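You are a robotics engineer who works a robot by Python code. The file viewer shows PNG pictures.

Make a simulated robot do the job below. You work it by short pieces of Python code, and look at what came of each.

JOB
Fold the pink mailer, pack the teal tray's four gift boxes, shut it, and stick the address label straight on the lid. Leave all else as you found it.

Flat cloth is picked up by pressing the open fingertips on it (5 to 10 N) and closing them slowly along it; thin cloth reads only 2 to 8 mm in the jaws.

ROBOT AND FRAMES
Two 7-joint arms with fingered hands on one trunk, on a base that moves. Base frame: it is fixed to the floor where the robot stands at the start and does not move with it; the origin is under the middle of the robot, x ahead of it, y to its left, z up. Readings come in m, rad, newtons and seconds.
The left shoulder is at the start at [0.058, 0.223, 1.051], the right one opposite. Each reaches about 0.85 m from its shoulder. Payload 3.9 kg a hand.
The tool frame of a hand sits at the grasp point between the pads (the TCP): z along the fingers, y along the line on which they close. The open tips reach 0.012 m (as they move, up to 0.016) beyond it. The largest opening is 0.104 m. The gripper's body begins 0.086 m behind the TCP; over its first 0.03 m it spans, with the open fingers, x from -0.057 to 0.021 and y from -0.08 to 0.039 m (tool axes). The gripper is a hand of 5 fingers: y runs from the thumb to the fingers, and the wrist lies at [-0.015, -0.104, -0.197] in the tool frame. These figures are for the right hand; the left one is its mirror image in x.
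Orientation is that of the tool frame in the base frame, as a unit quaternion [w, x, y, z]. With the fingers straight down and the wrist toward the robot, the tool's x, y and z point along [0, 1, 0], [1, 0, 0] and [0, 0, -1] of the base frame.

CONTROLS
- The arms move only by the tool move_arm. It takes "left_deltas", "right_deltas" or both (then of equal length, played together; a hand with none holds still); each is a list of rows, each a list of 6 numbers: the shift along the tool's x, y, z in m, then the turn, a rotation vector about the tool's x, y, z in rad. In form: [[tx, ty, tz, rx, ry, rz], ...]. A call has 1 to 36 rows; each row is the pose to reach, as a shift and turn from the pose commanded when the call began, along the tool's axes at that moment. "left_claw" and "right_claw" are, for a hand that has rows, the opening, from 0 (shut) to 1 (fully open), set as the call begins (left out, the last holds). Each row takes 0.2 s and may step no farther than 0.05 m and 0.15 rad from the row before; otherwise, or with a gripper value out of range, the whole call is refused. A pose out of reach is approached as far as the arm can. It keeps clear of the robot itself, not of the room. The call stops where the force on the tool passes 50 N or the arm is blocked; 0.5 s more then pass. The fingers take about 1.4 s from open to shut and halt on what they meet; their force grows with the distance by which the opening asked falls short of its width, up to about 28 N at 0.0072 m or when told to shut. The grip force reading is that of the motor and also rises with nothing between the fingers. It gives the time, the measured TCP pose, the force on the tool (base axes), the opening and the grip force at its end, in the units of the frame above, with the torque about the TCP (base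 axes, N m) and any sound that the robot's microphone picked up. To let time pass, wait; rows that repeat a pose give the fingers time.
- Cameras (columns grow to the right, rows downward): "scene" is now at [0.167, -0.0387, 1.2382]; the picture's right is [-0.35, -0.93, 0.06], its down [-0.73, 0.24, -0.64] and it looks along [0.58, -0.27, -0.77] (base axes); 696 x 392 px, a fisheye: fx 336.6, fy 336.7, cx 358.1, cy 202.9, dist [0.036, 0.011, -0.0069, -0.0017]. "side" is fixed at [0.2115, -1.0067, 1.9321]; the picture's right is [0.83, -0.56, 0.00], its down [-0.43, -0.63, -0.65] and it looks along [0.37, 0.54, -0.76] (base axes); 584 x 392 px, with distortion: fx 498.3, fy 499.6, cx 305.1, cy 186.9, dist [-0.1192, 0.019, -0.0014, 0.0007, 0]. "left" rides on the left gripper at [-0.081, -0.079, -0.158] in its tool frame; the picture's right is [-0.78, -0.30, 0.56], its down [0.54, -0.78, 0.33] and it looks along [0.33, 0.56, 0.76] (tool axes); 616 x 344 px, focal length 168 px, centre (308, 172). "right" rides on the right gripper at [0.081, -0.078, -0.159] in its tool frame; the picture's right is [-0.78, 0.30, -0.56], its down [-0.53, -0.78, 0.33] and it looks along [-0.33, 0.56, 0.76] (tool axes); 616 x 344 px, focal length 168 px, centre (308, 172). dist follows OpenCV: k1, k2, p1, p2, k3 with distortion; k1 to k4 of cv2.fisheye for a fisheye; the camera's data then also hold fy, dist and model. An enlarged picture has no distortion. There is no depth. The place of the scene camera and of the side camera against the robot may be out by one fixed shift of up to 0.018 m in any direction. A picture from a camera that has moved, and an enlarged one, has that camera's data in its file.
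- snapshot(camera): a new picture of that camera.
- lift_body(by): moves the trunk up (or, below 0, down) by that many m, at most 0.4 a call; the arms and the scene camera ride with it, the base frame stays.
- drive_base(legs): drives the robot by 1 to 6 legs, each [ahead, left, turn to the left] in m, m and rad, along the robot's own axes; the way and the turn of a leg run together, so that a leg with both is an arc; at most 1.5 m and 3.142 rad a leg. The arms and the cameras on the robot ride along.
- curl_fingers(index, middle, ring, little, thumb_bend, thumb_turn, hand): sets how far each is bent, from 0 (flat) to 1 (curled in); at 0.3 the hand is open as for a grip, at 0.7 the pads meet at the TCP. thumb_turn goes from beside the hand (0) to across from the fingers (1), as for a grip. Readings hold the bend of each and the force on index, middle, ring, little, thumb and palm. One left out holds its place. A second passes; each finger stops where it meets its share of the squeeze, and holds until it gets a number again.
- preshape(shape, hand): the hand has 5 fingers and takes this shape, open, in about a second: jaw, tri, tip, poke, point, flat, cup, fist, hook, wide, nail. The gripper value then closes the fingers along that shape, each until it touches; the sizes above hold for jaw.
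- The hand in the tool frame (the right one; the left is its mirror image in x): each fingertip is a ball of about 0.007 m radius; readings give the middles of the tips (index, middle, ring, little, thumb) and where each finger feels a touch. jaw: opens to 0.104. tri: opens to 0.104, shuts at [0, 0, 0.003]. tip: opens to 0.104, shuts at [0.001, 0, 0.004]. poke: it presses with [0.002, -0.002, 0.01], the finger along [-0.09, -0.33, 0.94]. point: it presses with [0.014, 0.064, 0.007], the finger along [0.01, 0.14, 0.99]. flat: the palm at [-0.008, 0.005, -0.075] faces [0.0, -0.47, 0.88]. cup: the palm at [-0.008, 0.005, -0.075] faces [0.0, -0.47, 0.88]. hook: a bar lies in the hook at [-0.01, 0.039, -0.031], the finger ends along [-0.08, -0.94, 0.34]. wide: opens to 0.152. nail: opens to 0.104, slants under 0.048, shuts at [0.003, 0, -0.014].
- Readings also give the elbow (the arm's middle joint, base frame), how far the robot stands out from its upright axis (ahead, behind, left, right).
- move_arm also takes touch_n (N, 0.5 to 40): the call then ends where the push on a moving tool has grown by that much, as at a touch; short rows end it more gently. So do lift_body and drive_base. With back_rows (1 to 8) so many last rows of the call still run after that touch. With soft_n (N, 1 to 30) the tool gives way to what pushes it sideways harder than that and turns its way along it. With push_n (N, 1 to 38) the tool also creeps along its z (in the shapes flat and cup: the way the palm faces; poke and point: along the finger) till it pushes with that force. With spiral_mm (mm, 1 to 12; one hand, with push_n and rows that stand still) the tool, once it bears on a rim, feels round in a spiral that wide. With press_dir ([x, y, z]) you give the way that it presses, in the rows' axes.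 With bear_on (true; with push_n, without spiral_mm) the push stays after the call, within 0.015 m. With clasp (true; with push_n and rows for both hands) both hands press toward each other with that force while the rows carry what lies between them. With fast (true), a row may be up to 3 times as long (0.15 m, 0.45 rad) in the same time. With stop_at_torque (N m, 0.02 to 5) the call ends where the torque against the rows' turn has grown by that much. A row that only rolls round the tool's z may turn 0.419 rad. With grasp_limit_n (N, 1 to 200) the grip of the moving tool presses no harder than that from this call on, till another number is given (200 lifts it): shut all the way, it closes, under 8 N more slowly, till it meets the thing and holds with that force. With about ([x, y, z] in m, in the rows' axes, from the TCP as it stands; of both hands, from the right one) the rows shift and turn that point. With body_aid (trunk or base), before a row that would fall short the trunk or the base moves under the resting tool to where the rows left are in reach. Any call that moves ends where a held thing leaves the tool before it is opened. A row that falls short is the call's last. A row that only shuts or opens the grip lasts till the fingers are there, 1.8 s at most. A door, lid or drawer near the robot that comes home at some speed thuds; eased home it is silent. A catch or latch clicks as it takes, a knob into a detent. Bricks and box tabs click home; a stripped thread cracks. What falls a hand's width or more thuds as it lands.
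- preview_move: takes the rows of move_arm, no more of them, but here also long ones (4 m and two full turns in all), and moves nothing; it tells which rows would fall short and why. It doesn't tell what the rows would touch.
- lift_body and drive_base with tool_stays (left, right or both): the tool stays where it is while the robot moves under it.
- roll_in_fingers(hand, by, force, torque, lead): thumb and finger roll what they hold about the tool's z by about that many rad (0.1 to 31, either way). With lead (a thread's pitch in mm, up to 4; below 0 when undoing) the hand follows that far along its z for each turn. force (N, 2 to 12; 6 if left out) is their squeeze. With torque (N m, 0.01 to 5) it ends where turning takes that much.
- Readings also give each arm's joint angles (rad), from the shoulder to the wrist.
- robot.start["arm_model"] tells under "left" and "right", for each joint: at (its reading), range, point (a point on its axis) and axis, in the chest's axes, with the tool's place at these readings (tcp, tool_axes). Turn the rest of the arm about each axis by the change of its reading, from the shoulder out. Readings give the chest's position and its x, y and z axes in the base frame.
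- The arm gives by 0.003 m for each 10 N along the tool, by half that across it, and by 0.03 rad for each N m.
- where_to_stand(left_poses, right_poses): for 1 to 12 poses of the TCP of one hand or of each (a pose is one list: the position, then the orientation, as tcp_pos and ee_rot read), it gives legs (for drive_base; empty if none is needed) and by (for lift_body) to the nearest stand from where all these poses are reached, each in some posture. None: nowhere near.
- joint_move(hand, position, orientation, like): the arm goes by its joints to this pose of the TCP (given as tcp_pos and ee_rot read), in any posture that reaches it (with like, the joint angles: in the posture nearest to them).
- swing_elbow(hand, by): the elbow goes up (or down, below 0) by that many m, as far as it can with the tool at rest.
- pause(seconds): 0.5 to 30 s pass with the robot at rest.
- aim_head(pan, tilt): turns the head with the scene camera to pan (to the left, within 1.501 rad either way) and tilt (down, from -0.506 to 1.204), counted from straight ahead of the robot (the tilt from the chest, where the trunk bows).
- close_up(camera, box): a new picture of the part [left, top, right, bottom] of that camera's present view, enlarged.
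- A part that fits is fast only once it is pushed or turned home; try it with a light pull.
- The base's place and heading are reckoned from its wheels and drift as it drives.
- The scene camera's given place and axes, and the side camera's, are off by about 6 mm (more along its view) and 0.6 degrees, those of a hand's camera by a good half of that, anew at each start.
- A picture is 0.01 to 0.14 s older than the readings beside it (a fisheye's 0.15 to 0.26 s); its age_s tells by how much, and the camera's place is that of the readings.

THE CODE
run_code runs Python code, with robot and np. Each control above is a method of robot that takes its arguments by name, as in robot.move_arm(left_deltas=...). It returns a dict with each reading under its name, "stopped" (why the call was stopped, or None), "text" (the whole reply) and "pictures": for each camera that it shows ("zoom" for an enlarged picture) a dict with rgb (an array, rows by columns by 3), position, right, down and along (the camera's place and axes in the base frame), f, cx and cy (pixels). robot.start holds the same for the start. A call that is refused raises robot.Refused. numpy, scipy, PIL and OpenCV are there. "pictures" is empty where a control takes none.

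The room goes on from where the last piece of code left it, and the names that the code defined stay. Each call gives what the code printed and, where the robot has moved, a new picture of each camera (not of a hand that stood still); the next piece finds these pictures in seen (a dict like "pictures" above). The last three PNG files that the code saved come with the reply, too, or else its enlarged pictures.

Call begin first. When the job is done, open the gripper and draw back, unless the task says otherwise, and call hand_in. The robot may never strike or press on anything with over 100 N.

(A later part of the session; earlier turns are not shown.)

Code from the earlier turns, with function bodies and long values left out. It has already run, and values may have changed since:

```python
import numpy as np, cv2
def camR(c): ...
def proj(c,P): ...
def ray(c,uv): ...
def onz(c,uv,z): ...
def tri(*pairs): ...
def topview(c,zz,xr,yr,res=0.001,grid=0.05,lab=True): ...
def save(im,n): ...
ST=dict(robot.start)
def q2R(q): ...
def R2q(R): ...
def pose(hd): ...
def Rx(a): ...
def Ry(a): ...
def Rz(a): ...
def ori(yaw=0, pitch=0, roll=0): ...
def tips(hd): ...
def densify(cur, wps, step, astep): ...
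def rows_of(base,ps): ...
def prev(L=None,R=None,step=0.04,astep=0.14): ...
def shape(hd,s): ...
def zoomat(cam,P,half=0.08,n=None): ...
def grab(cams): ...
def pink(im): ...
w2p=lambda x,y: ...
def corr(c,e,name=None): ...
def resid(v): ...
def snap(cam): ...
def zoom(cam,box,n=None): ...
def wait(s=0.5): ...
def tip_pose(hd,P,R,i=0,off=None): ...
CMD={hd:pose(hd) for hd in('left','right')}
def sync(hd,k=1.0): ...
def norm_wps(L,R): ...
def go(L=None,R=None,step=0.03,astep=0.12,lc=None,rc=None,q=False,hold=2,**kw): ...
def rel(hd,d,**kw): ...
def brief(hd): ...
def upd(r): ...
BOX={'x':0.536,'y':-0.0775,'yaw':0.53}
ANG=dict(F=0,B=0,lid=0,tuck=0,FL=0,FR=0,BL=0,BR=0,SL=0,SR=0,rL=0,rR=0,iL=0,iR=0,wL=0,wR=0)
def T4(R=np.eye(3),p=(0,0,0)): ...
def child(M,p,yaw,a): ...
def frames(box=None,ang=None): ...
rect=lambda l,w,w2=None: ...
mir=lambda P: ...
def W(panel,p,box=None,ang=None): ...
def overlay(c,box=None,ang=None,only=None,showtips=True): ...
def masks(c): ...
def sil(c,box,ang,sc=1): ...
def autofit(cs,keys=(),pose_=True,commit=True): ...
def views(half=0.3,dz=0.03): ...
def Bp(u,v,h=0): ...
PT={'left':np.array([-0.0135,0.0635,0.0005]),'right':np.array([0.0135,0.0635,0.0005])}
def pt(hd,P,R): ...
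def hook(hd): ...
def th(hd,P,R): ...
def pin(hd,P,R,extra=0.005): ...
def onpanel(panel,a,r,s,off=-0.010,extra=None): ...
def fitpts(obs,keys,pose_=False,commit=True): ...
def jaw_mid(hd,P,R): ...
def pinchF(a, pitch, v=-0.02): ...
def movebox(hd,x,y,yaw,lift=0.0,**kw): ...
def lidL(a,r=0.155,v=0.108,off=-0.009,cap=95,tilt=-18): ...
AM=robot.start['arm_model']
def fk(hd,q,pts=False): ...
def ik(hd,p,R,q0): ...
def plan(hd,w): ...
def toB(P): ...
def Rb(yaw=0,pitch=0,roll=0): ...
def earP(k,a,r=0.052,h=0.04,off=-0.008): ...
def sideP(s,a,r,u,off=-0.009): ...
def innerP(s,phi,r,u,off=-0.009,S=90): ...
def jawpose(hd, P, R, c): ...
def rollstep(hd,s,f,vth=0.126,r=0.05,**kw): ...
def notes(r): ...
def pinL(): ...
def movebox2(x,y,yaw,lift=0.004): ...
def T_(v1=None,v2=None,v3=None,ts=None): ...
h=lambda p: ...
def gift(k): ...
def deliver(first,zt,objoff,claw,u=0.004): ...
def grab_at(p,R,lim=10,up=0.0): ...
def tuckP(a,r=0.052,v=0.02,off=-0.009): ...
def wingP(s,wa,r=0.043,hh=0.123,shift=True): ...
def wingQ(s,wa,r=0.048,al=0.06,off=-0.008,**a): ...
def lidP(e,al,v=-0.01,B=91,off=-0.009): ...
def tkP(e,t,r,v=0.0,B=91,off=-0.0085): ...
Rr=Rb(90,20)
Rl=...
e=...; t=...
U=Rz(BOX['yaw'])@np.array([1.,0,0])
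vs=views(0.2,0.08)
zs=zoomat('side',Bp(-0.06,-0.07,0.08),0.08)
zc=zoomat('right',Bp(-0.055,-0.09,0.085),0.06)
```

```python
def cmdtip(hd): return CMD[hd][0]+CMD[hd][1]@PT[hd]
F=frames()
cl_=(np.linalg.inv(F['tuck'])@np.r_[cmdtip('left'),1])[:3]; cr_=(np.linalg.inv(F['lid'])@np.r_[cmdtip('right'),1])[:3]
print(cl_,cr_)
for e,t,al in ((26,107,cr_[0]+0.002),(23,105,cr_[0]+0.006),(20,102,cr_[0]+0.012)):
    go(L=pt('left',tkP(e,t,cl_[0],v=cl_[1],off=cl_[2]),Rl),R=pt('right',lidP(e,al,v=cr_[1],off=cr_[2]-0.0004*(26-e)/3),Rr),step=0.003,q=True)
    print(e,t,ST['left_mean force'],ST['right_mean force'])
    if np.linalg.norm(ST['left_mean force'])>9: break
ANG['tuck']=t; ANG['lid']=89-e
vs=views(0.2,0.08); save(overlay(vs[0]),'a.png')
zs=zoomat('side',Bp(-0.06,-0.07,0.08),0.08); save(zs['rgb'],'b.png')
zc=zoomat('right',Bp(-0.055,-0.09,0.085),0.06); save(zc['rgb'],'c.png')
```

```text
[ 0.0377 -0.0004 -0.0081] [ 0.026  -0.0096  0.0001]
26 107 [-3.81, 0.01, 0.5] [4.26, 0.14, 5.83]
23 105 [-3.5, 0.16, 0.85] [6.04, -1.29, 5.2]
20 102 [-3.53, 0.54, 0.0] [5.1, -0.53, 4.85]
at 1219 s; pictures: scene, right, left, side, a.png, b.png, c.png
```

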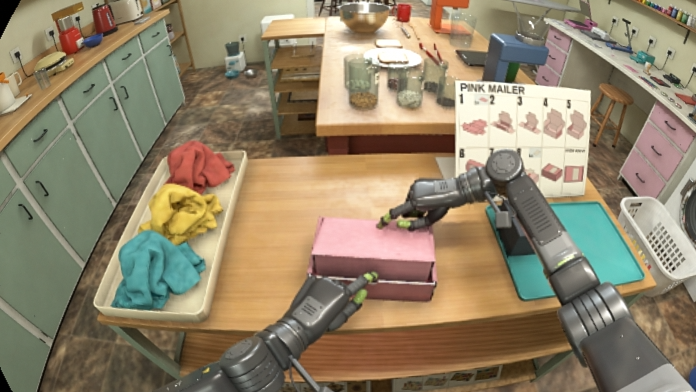

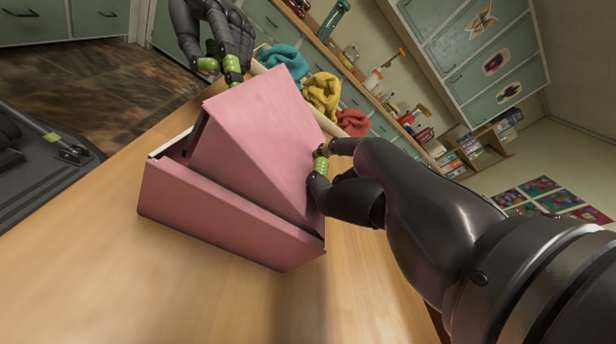

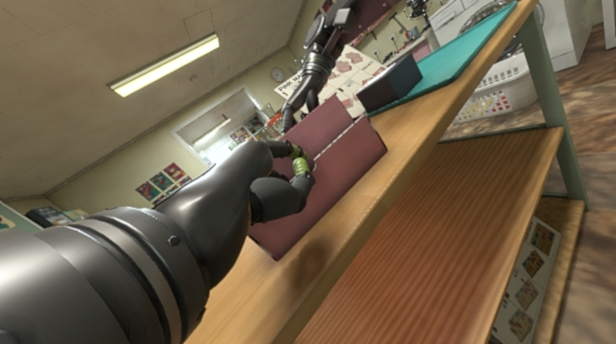

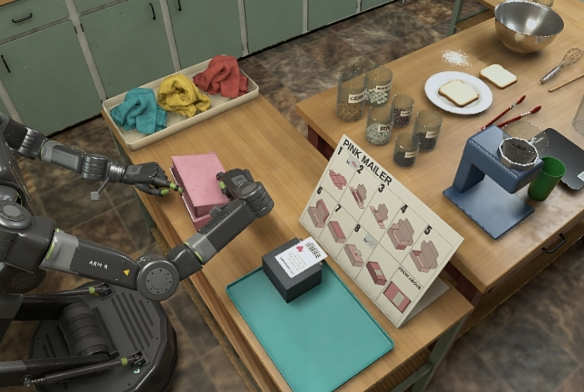

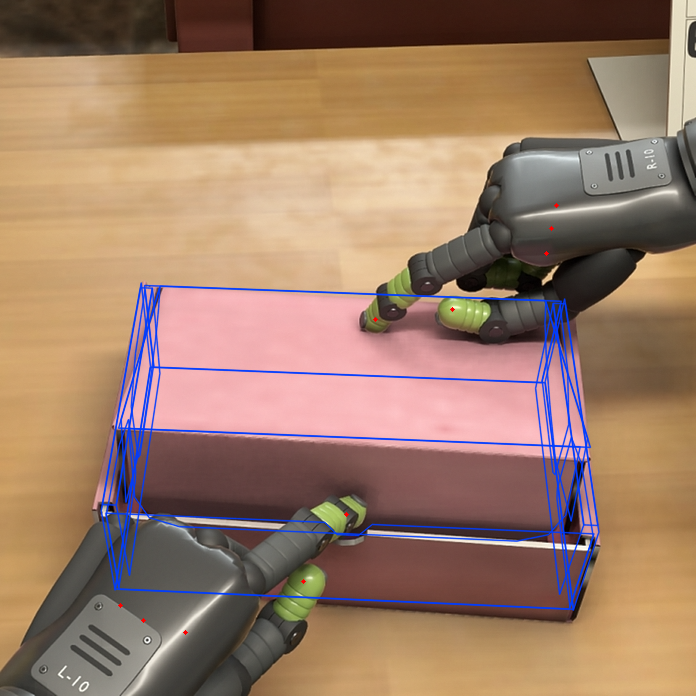

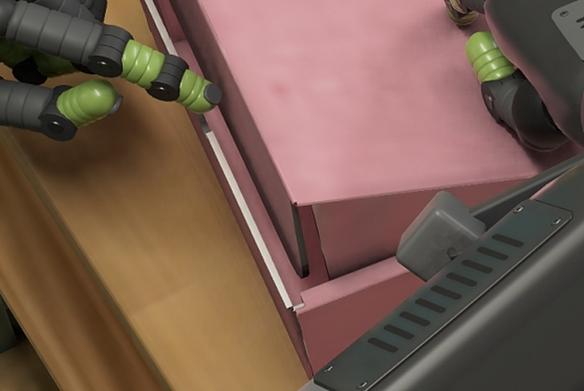

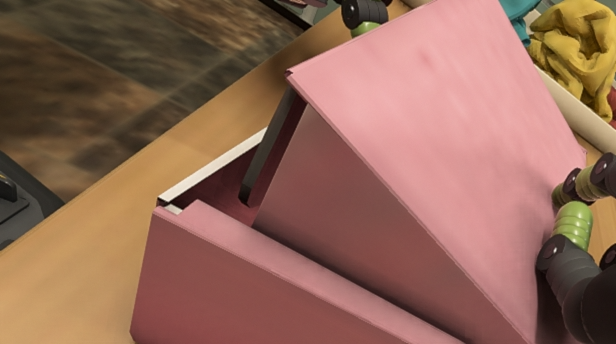

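```python
BOX['x']-=0.004
go(L=(CMD['left'][0]-0.012*U+[0,0,0.002],Rl),R=(CMD['right'][0]+0.002*U,Rr),step=0.003,q=True)
print(ST['left_mean force'],ST['right_mean force'])
Rl2=Rb(-32,15)
go(L=[(CMD['left'][0]-0.005*U+[0,0,0.05],Rl),pt('left',lidP(20,0.118,v=0.005,off=-0.022),Rl2)],step=0.015,q=True)
print(ST['left_mean force'],ST['right_mean force'])
vs=views(0.2,0.06); autofit(vs,['lid']); save(overlay(vs[0]),'a.png')
zs=zoomat('side',Bp(-0.06,-0.07,0.08),0.08); save(zs['rgb'],'b.png')
```

```text
[-0.16, 0.25, -0.39] [1.39, -0.94, 4.93]
[-0.01, 0.14, -0.21] [0.61, -0.18, 5.27]
{'x': 0.5091, 'y': -0.0691, 'yaw': -6.1384} {'lid': 68.6}
at 1223 s; pictures: scene, left, side, a.png, b.png
```

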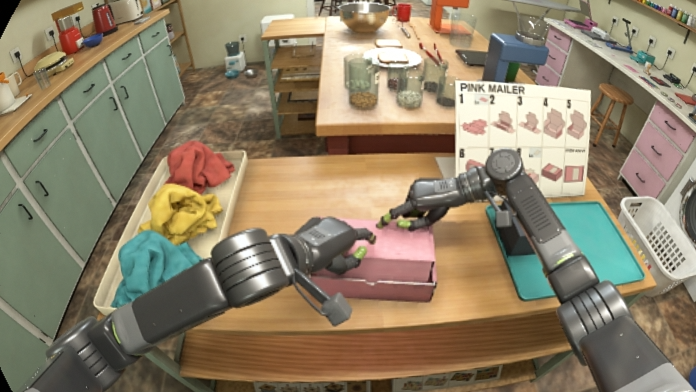

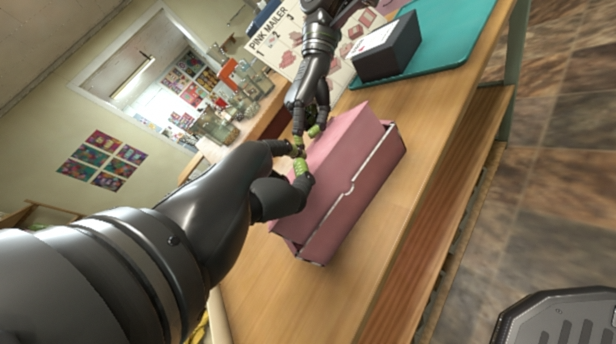

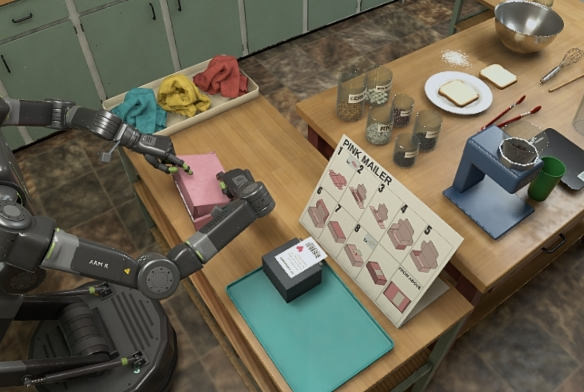

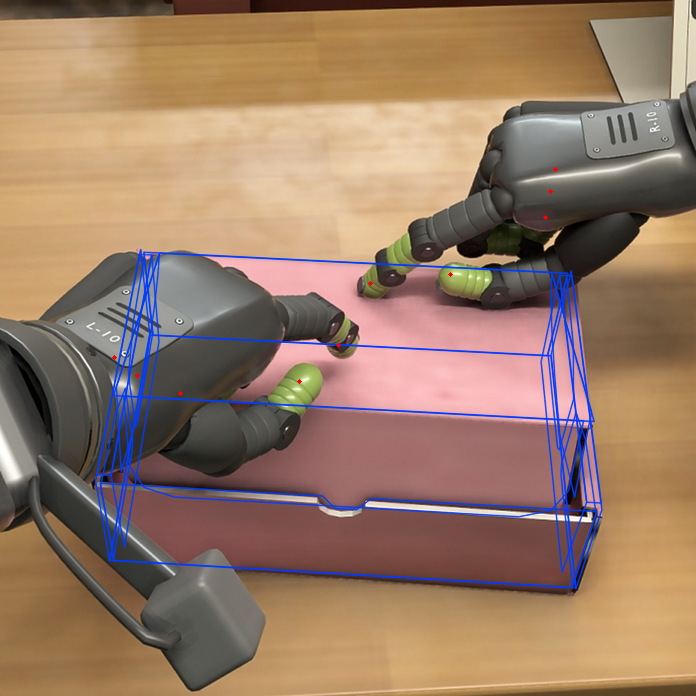

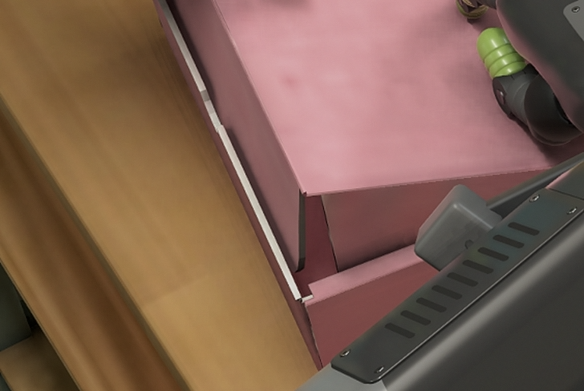

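```python
go(L=[pt('left',lidP(e,0.118,v=0.005,off=-0.0065),Rl2) for e in (20,16,12)],step=0.004,q=True,touch_n=10)
print(ST['left_mean force'],ST['right_mean force'])
go(R=[(CMD['right'][0]+[0,0,0.03],Rr),(CMD['right'][0]+[-0.02,-0.16,0.12],Rr)],step=0.02,q=True)
for e in (8,4,1,-0.5):
    go(L=pt('left',lidP(e,0.118,v=0.005,off=-0.0065),Rl2),step=0.003,q=True,touch_n=10)
    print(e,ST['left_mean force'],toB(tips('left')[0]))
    if ST['stopped']: break
ANG['lid']=89-e; ANG['tuck']=88
vs=views(0.2,0.06); save(vs[0]['rgb'],'a.png')
zs=zoomat('side',Bp(0,-0.03,0.06),0.14); save(zs['rgb'],'b.png')
```

```text
[0.14, -0.32, 1.69] [0.03, 0.48, 2.09]
8 [0.59, 0.51, 2.09] [[-0.0472  0.0034  0.0942]]
4 [0.36, -0.06, 1.29] [[-0.0472  0.0035  0.0861]]
1 [-0.3, 0.52, 1.57] [[-0.0482  0.0047  0.0809]]
-0.5 [-0.24, -0.32, 0.83] [[-0.0478  0.0053  0.0793]]
at 1235 s; pictures: scene, right, left, side, a.png, b.png
```

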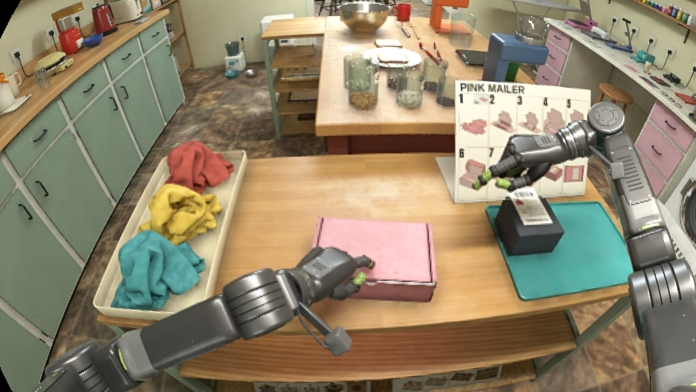

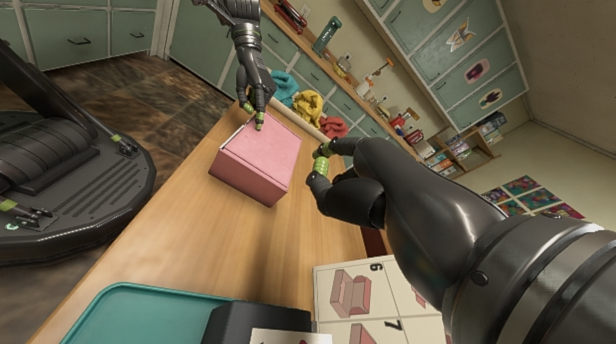

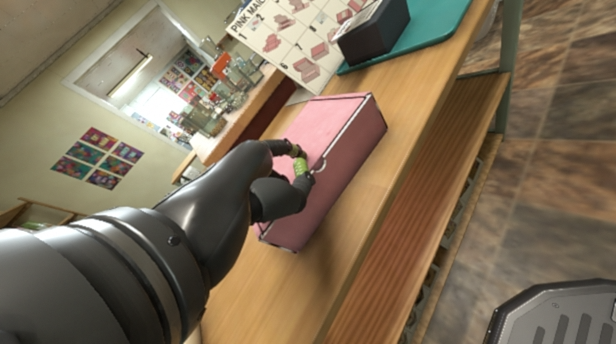

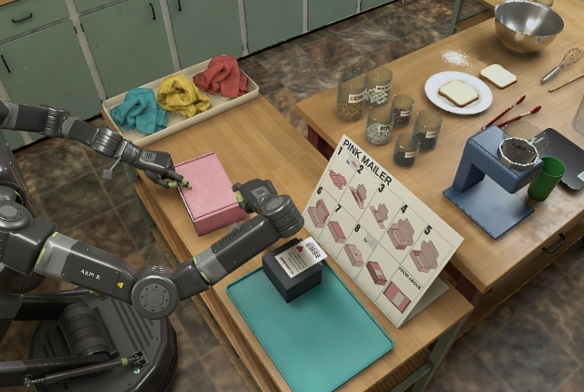

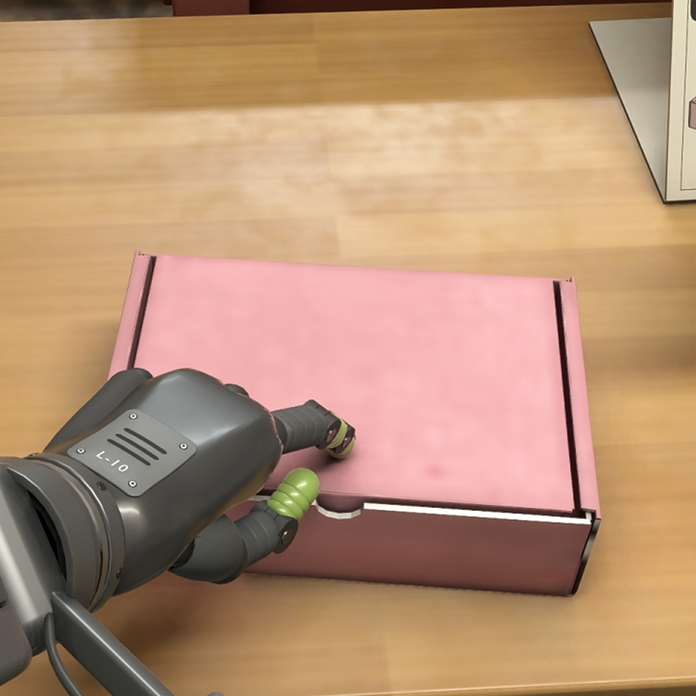

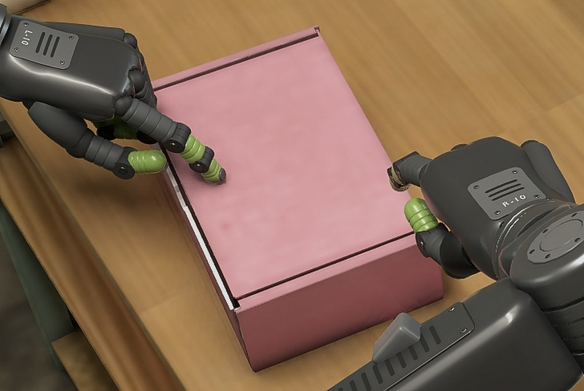

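```python
rel('left',[0,0,-0.008],step=0.001,touch_n=4); print(toB(tips('left')[0]))
rel('left',[0,0,0.02],step=0.005,q=True)
go(L=[(CMD['left'][0]+[-0.02,0.04,0.06],Rl2),([0.40,0.2,1.0],ori(-45,15))],R=[CMD['right'],([0.42,-0.36,1.02],ori(20,10))],q=True)
wait(3)
ANG['lid']=89
vs=views(0.17,0.05); autofit(vs,[]); save(vs[0]['rgb'],'a.png'); save(vs[1]['rgb'],'b.png')
zc=zoomat('right',Bp(0,-0.05,0.05),0.14); save(zc['rgb'],'c.png')
```

```text
STOPPED: stopped in row 9 (left hand): the force on the tool changed by as much as was asked; the commanded pose now lies on the row's line, as far along as the tool got
left p [ 0.4216 -0.012   0.8183] err [0. 0. 0.] z [ 0.21 -0.16 -0.96] F [0.47, -0.44, 1.23] w 0.0958 ff [1.0, 0.0, 0.0, 0.0, 0.0, 0.0]
[[-0.0497  0.0051  0.0724]]
{'x': 0.5081, 'y': -0.0686, 'yaw': -7.1959} {}
at 1246 s; pictures: scene, right, left, side, a.png, b.png, c.png
```

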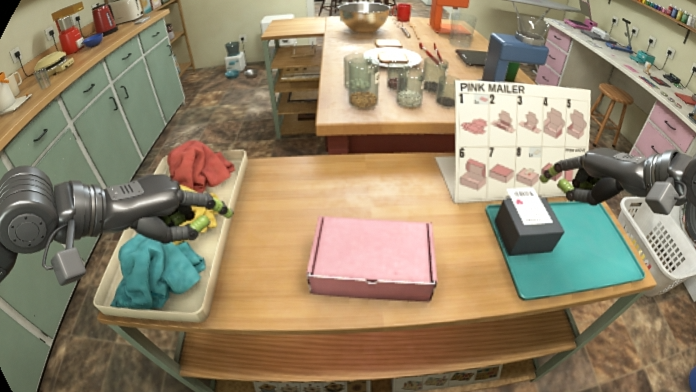

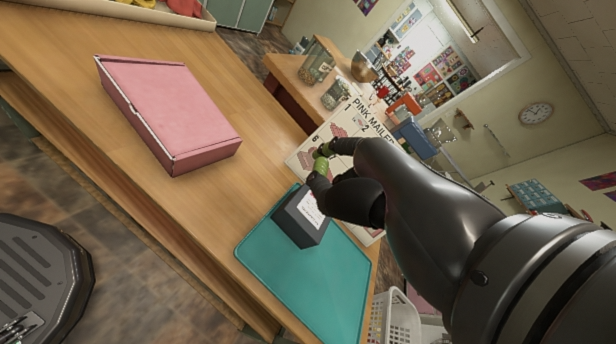

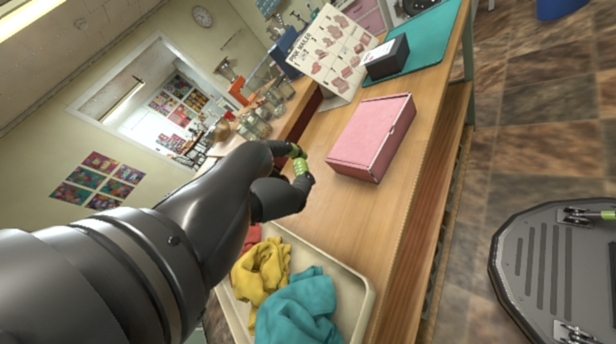

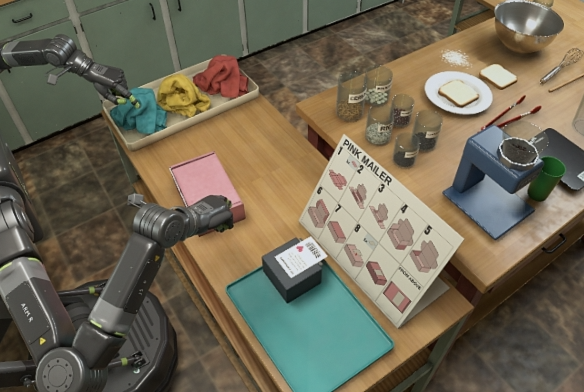

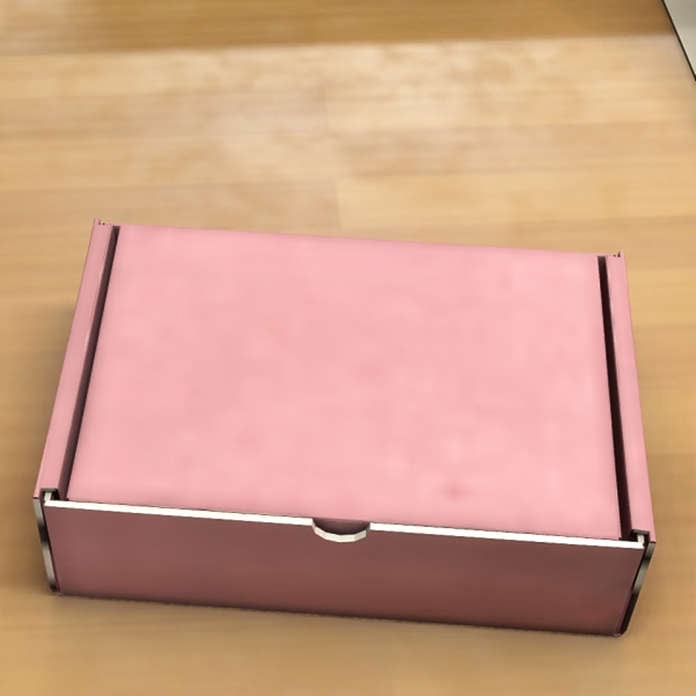

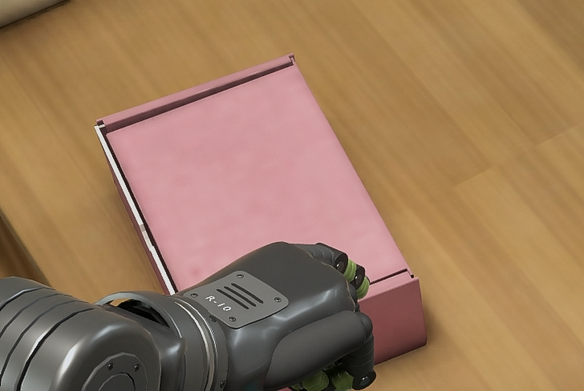

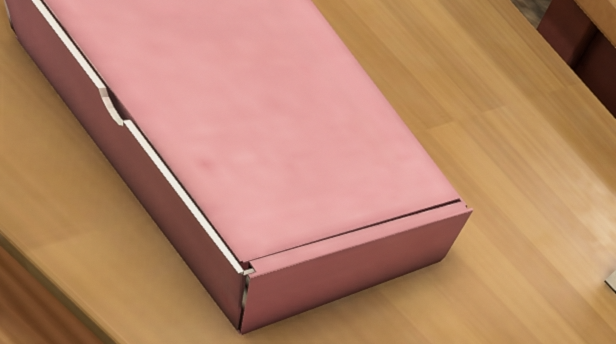

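```python
go(R=([0.40,-0.22,1.0],ori(-10,15)),q=True)
PL=np.array([0.61,-0.435,0.835])
za=zoomat('right',PL,0.09); save(za['rgb'],'a.png')
zb=zoomat('left',PL,0.1); save(zb['rgb'],'b.png')
zc=zoom('scene',[505,140,595,230],'c.png')
```

```text
SHORT [('right', array([ 0.0048, -0.0322,  0.0056]))] ['right hand out of reach, approached as far as the arm can: row 4 (row 4: joint 4 at its end (1 is at the shoulder); short by 0.007 m and 0.017 rad)', "right joints allow a turn about the tool's z of: [0.0, -4.189]", 'trunk travel left (down, up): [-0.271, 0.121]']
at 1248 s; pictures: scene, right, side, a.png, b.png, c.png
```

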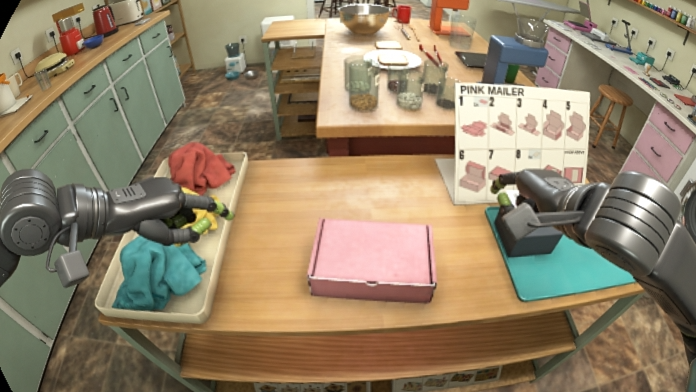

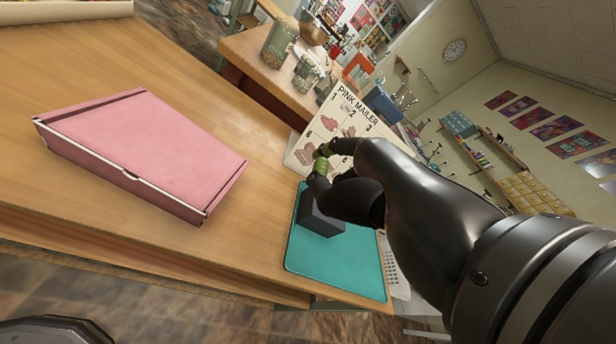

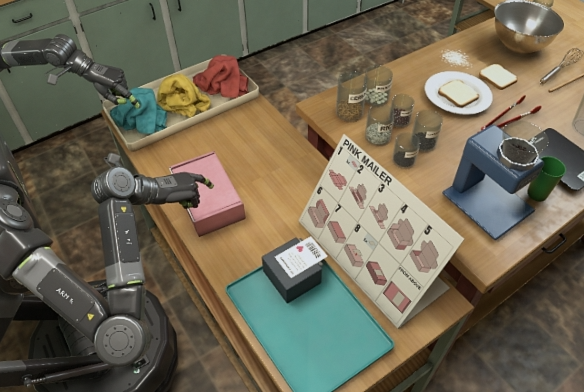

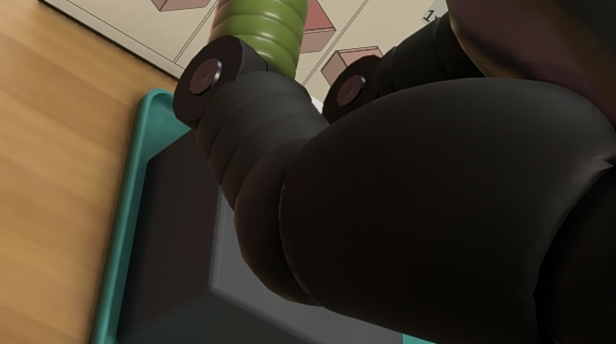

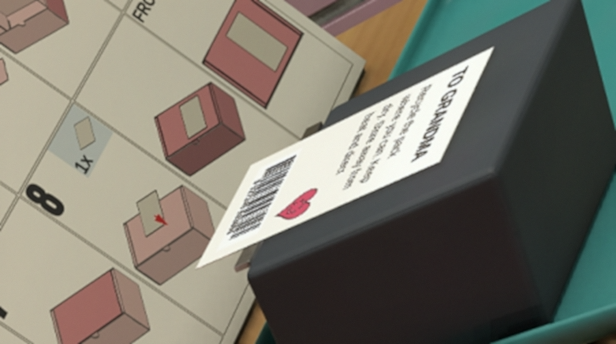

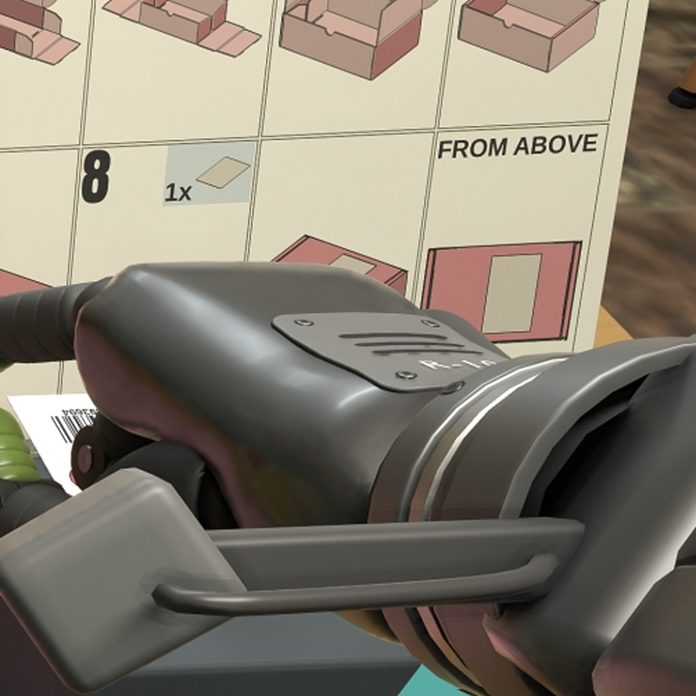

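```python
go(R=([0.44,-0.16,0.98],ori(35,15)),q=True)
cs_=zoomat('scene',[0.68,-0.45,0.85],0.26); cd_=zoomat('side',[0.68,-0.45,0.85],0.26)
save(cs_['rgb'],'a.png'); save(cd_['rgb'],'b.png')
```

```text
at 1251 s; pictures: scene, right, side, a.png, b.png
```

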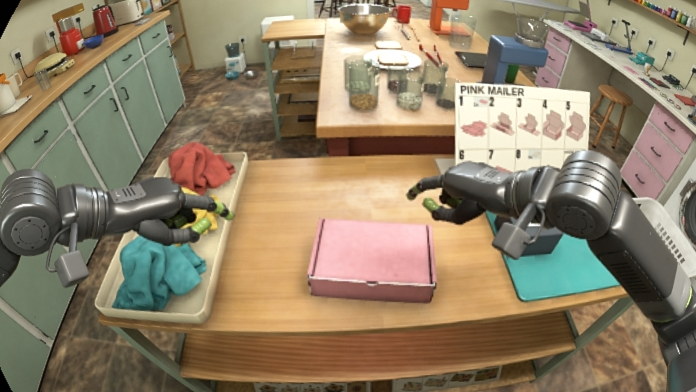

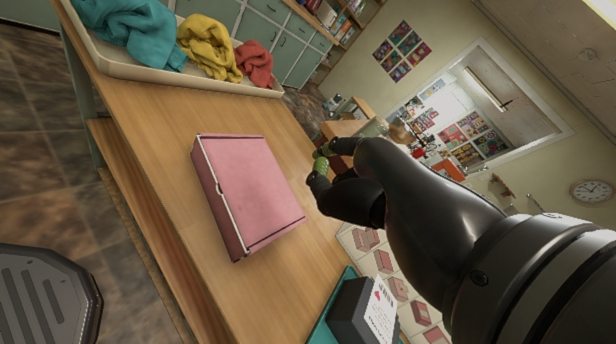

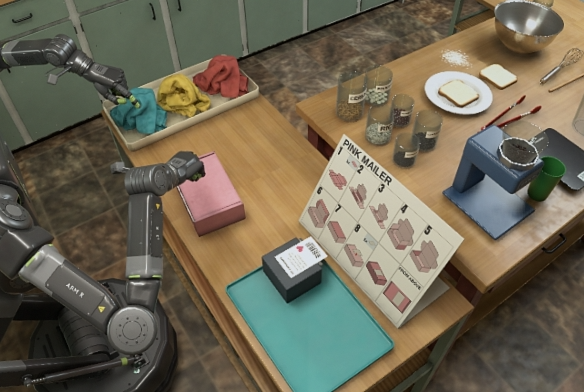

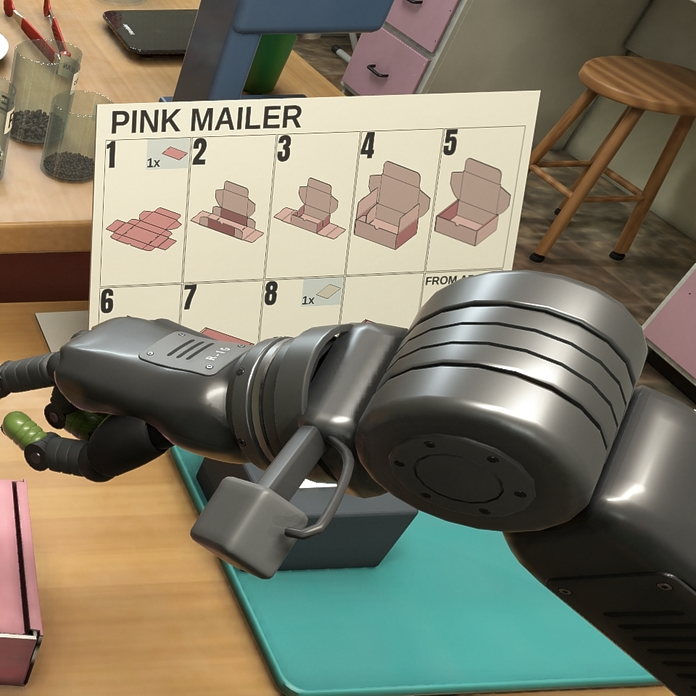

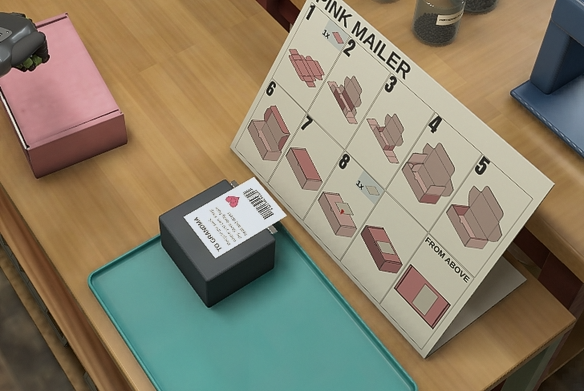

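```python
sd=snap('side')
CTR=tri((cs_,(541,91)),(cd_,(555,184))); CTL=tri((cs_,(96,104)),(sd,(345,134)))
CBL=onz(cd_,(230,148),0.762); CBR=onz(cd_,(424,358),0.762)
print(CTR,CTL,CBL,CBR)
for uv in [(254,177),(286,216),(216,257),(184,216)]: print(onz(cd_,uv,0.840).round(4))
def multi_ik(hd,p,R,n=25,seed=0):
    rs=np.random.RandomState(seed); lo,hi=np.array(AM[hd]['range']).T; out=[]
    for i in range(n):
        q0=np.array(ST[hd+'_joint angles'])+rs.randn(7)*0.9*(i>0)
        q,e,ea=ik(hd,p,R,q0); q,e,ea=ik(hd,p,R,q)
        P=fk(hd,q,True)[2]; out.append((round(e,3),round(ea,2),q.round(2),P[3].round(2),P[5].round(3)))
    out.sort(key=lambda o:(o[0]+o[1]*0.1,o[3][2]))
    return out
for hdg,pit in ((80,-80),(75,-70),(-90,-80)):
    R_=ori(hdg,pit); p_=np.array([0.647,-0.41 if hdg>0 else -0.46,0.84])
    print(hdg,pit,R_[:,2].round(2),R_[:,1].round(2))
    for o in multi_ik('right',p_,R_)[:4]: print('  ',o)
    r_=robot.where_to_stand(right_poses=[list(p_)+list(R2q(R_))]); print({k:r_[k] for k in r_ if k in('legs','by','text')})
```

```text
(array([ 0.8566, -0.7009,  1.0265]), [0.0024, 0.0024]) (array([ 0.8417, -0.2816,  1.0246]), [0.0006, 0.0006]) [ 0.69   -0.2871  0.762 ] [ 0.71   -0.7052  0.762 ]
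[ 0.6576 -0.3949  0.84  ]
[ 0.657  -0.4706  0.84  ]
[ 0.5454 -0.4704  0.84  ]
[ 0.5442 -0.3946  0.84  ]
80 -80 [-0.17 -0.97 -0.17] [ 0.03  0.17 -0.98]
   (np.float64(0.028), np.float64(0.15), array([ 1.33,  0.09, -1.18,  0.13,  0.45, -1.38, -1.28]), array([ 0.34, -0.23,  1.07]), array([ 0.632, -0.239,  0.992]))
   (np.float64(0.028), np.float64(0.15), array([ 1.35,  0.09, -1.52,  0.13,  0.77, -1.37, -1.26]), array([ 0.34, -0.23,  1.07]), array([ 0.632, -0.239,  0.992]))
   (np.float64(0.028), np.float64(0.15), array([ 1.3 ,  0.06, -0.5 ,  0.13, -0.22, -1.38, -1.32]), array([ 0.34, -0.23,  1.07]), array([ 0.632, -0.239,  0.992]))
   (np.float64(0.028), np.float64(0.15), array([ 1.32,  0.08, -0.91,  0.13,  0.18, -1.38, -1.29]), array([ 0.34, -0.23,  1.07]), array([ 0.632, -0.239,  0.992]))
{'text': 'legs: [[0.075, 0.0, 0.0]]\nby: -0.2', 'legs': [[0.075, 0.0, 0.0]], 'by': -0.2}
75 -70 [-0.24 -0.91 -0.34] [ 0.09  0.33 -0.94]
   (np.float64(0.029), np.float64(0.16), array([ 1.37,  0.13, -1.09,  0.13,  0.54, -1.38, -1.28]), array([ 0.34, -0.24,  1.09]), array([ 0.637, -0.266,  1.018]))
   (np.float64(0.029), np.float64(0.16), array([ 1.39,  0.13, -1.43,  0.13,  0.87, -1.37, -1.26]), array([ 0.34, -0.24,  1.09]), array([ 0.637, -0.266,  1.018]))
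   (np.float64(0.029), np.float64(0.16), array([ 1.34,  0.1 , -0.49,  0.13, -0.05, -1.39, -1.32]), array([ 0.34, -0.24,  1.09]), array([ 0.637, -0.266,  1.018]))
   (np.float64(0.029), np.float64(0.16), array([ 1.35,  0.12, -0.83,  0.13,  0.28, -1.39, -1.3 ]), array([ 0.34, -0.24,  1.09]), array([ 0.637, -0.266,  1.018]))
{'text': 'legs: [[0.075, 0.0, 0.0], [0.0, 0.0, 0.262]]\nby: -0.2', 'legs': [[0.075, 0.0, 0.0], [0.0, 0.0, 0.262]], 'by': -0.2}
-90 -80 [-0.    0.98 -0.17] [ 0.   -0.17 -0.98]
   (np.float64(0.057), np.float64(0.32), array([ 1.27,  0.61, -0.47,  0.13,  1.28, -1.48,  1.07]), array([ 0.29, -0.4 ,  1.08]), array([ 0.528, -0.569,  1.011]))
   (np.float64(0.057), np.float64(0.32), array([ 1.29,  0.64, -0.95,  0.13,  1.74, -1.45,  1.08]), array([ 0.29, -0.4 ,  1.08]), array([ 0.528, -0.569,  1.011]))
   (np.float64(0.057), np.float64(0.32), array([ 1.34,  0.65, -1.57,  0.13, -0.8 ,  1.42, -2.08]), array([ 0.29, -0.4 ,  1.08]), array([ 0.528, -0.569,  1.011]))
   (np.float64(0.057), np.float64(0.32), array([ 1.31,  0.64, -1.27,  0.13, -1.09,  1.43, -2.07]), array([ 0.29, -0.4 ,  1.08]), array([ 0.528, -0.569,  1.011]))
{'text': 'legs: [[0.075, -0.225, 0.0]]\nby: -0.2', 'legs': [[0.075, -0.225, 0.0]], 'by': -0.2}
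at 1251 s; pictures: scene, side
```

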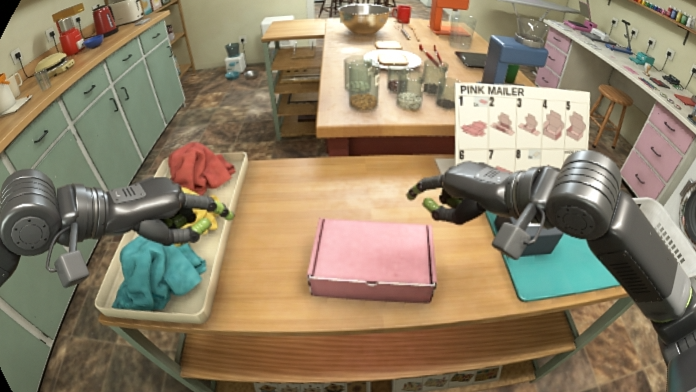

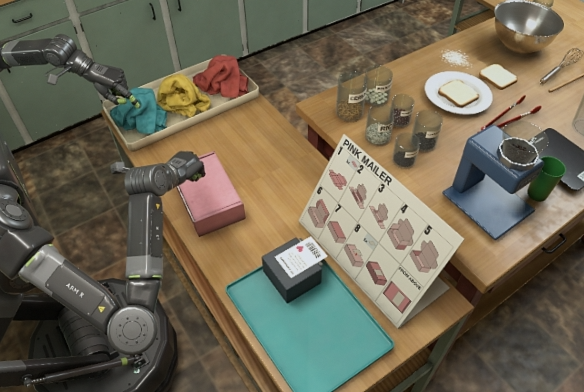

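```python
go(R=([0.47,-0.25,1.0],ori(50,0)),L=([0.42,0.24,1.0],ori(-35,10)),q=True)
upd(robot.lift_body(by=-0.12,tool_stays='both')); wait(0.5); sync('left'); sync('right')
print(ST['chest position'],ST['chest axes'])
shape('right','tip'); 
for c_ in (0.3,0.15,0.0):
    go(R=CMD['right'],rc=c_,hold=6,q=True,grasp_limit_n=8); print(c_,ST['right_gripper_width'],ST['right_fingertips'],ST['right_finger forces'],ST['right_bend'])
for hdg,pit in ((100,-80),(95,-85),(100,-70)):
    R_=ori(hdg,pit); p_=np.array([0.647,-0.41,0.84])
    print(hdg,pit,R_[:,2].round(2),R_[:,1].round(2))
    for o in multi_ik('right',p_,R_,n=10)[:2]: print('  ',o)
    r_=robot.where_to_stand(right_poses=[list(p_)+list(R2q(R_))]); print(r_['text'])
save(zoomat('side',pose('right')[0]+[0,0,0.04],0.12)['rgb'],'a.png'); save(zoomat('scene',pose('right')[0]+[0,0,0.04],0.12)['rgb'],'b.png'); save(zoomat('left',pose('right')[0]+[0,0,0.04],0.12)['rgb'],'c.png')
```

```text
[0.0318, 0.0004, 1.0295] [[0.9785, 0.0, -0.2063], [0.0, 1.0, -0.0001], [0.2063, 0.0001, 0.9785]]
0.3 0.034 [[0.0008, 0.022, 0.0035], [-0.0083, -0.0045, -0.0481], [-0.0247, -0.007, -0.0558], [-0.036, -0.007, -0.0622], [0.0001, -0.0239, 0.0035]] [0.0, 0.1, 0.0, 0.0, 0.0, 0.1] [0.58, 0.93, 0.95, 0.96, 0.57, 1.0]
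0.15 0.0171 [[0.0002, 0.0149, 0.0037], [-0.0088, -0.0043, -0.0474], [-0.0249, -0.0067, -0.0557], [-0.036, -0.007, -0.0622], [-0.0003, -0.0158, 0.0041]] [0.0, 0.0, 0.1, 0.1, 0.0, 0.0] [0.64, 0.93, 0.95, 0.96, 0.63, 1.0]
0.0 0.0 [[0.0021, 0.003, 0.0043], [-0.0096, -0.0046, -0.0518], [-0.0251, -0.0063, -0.0593], [-0.0364, -0.0083, -0.065], [-0.0005, -0.0044, 0.0034]] [0.0, 0.0, 0.0, 0.1, 0.1, 0.0] [0.69, 0.96, 0.98, 0.99, 0.7, 1.0]
100 -80 [ 0.17 -0.97 -0.17] [-0.03  0.17 -0.98]
   (np.float64(0.0), np.float64(0.0), array([ 1.37,  0.43, -0.86,  1.07,  0.2 , -1.92, -1.56]), array([ 0.36, -0.34,  0.91]), array([ 0.631, -0.234,  0.977]))
   (np.float64(0.0), np.float64(0.0), array([ 1.42,  0.46, -0.97,  1.07,  0.3 , -1.91, -1.5 ]), array([ 0.36, -0.35,  0.93]), array([ 0.631, -0.234,  0.977]))
legs: [[0.075, 0.0, 0.0]]
by: 0.0
95 -85 [ 0.09 -0.99 -0.09] [-0.01  0.09 -1.  ]
   (np.float64(0.0), np.float64(0.0), array([ 1.4 ,  0.37, -0.92,  0.95,  0.13, -1.92, -1.49]), array([ 0.36, -0.33,  0.92]), array([ 0.646, -0.222,  0.961]))
   (np.float64(0.0), np.float64(0.0), array([ 1.43,  0.39, -1.  ,  0.95,  0.22, -1.92, -1.45]), array([ 0.36, -0.33,  0.93]), array([ 0.646, -0.222,  0.961]))
legs: [[0.075, 0.0, 0.0]]
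by: 0.0
100 -70 [ 0.16 -0.93 -0.34] [-0.06  0.34 -0.94]
   (np.float64(0.0), np.float64(0.0), array([ 1.4 ,  0.43, -0.77,  1.03,  0.32, -1.93, -1.6 ]), array([ 0.36, -0.35,  0.92]), array([ 0.636, -0.26 ,  1.006]))
   (np.float64(0.0), np.float64(0.0), array([ 1.44,  0.47, -0.88,  1.03,  0.43, -1.91, -1.54]), array([ 0.36, -0.35,  0.94]), array([ 0.636, -0.26 ,  1.006]))
legs: [[0.075, 0.0, 0.0]]
by: 0.0
Traceback (most recent call last):
  File "code137", line 13, in <module>
    save(zoomat('side',pose('right')[0]+[0,0,0.04],0.12)['rgb'],'a.png'); save(zoomat('scene',pose('right')[0]+[0,0,0.04],0.12)['rgb'],'b.png'); save(zoomat('left',pose('right')[0]+[0,0,0.04],0.12)['rgb'],'c.png')
                                                                                                                                                      ~~~~~~^^^^^^^^^^^^^^^^^^^^^^^^^^^^^^^^^^^^^^^^^
  File "code7", line 74, in zoomat
    return zoom(cam,b,n)
  File "code13", line 5, in zoom
    r=robot.close_up(camera=cam,box=[int(b) for b in box]); c=corr(r['pictures']['zoom'],ERR[cam])
Refused: -57 is not a number from 0 to 344
at 1266 s; pictures: scene, right, left, side, a.png, b.png
```

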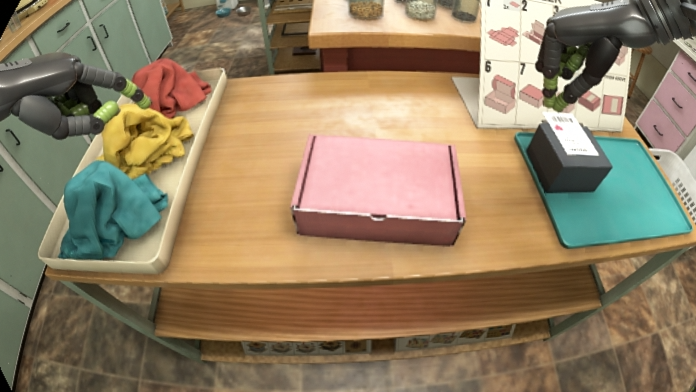

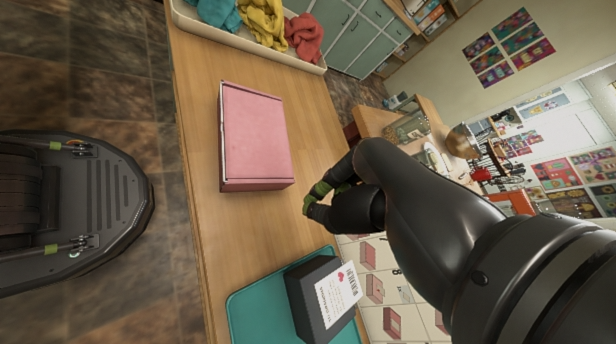

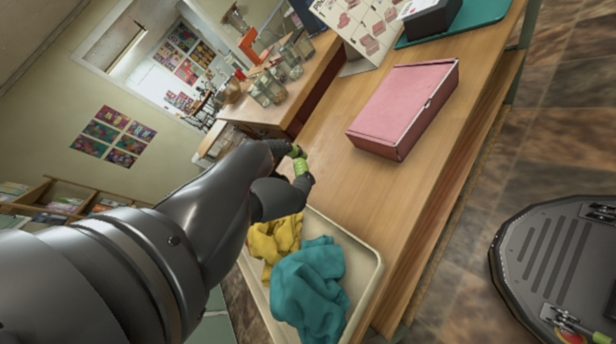

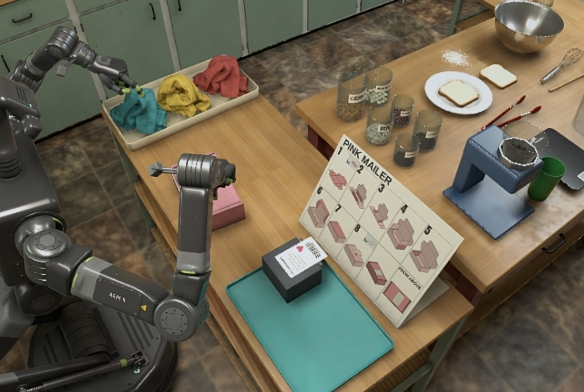

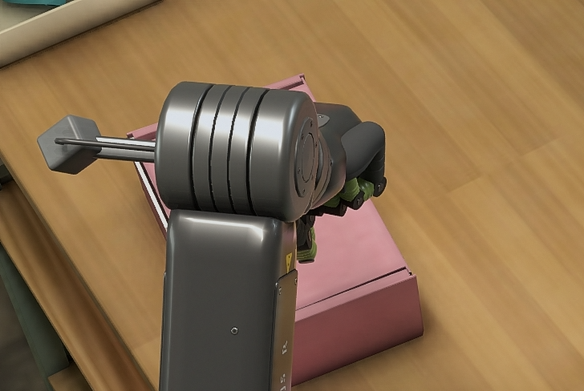

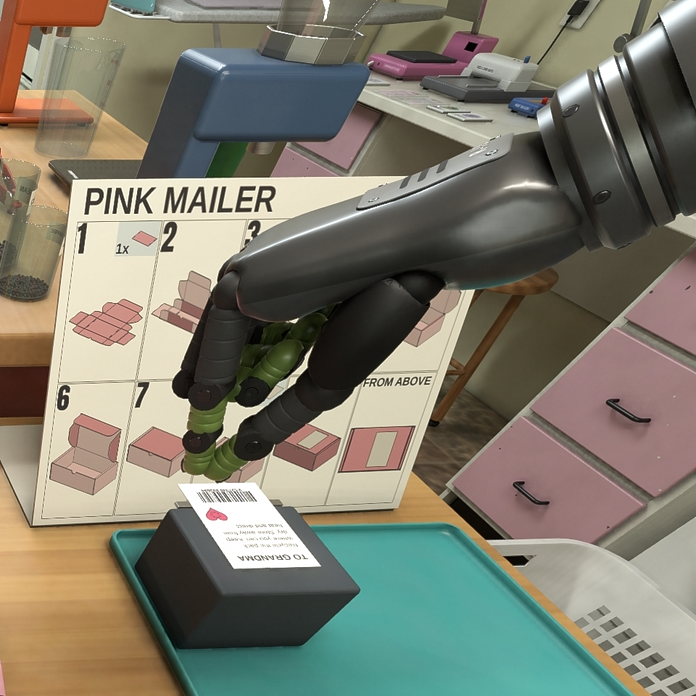

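```python
for hdg,pit in ((100,-80),(90,-80),(100,-70),(90,-70),(90,-60)):
    R_=ori(hdg,pit)
    w_=[([0.58,-0.30,0.96],ori(hdg,-30)),(np.array([0.647,-0.41,0.84])-0.07*R_[:,2]+[0,0,0.01],R_),([0.647,-0.41,0.84],R_)]
    print(hdg,pit); prev(R=w_)
```

```text
100 -80
every row is in reach
right fingertips at the last pose, as now bent (base frame): [[0.646, -0.415, 0.836], [0.647, -0.358, 0.854], [0.662, -0.348, 0.857], [0.672, -0.342, 0.859], [0.649, -0.415, 0.845]]
90 -80
every row is in reach
right fingertips at the last pose, as now bent (base frame): [[0.645, -0.415, 0.836], [0.656, -0.358, 0.854], [0.672, -0.352, 0.857], [0.683, -0.347, 0.859], [0.648, -0.416, 0.845]]
100 -70
every row is in reach
right fingertips at the last pose, as now bent (base frame): [[0.646, -0.415, 0.835], [0.647, -0.361, 0.863], [0.662, -0.352, 0.867], [0.672, -0.346, 0.87], [0.649, -0.416, 0.844]]
90 -70
every row is in reach
right fingertips at the last pose, as now bent (base frame): [[0.645, -0.414, 0.835], [0.656, -0.361, 0.863], [0.672, -0.356, 0.867], [0.683, -0.351, 0.87], [0.648, -0.416, 0.844]]
90 -60
every row is in reach
right fingertips at the last pose, as now bent (base frame): [[0.645, -0.413, 0.835], [0.656, -0.366, 0.871], [0.672, -0.361, 0.876], [0.683, -0.357, 0.88], [0.648, -0.417, 0.843]]
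at 1266 s; pictures: scene, side
```

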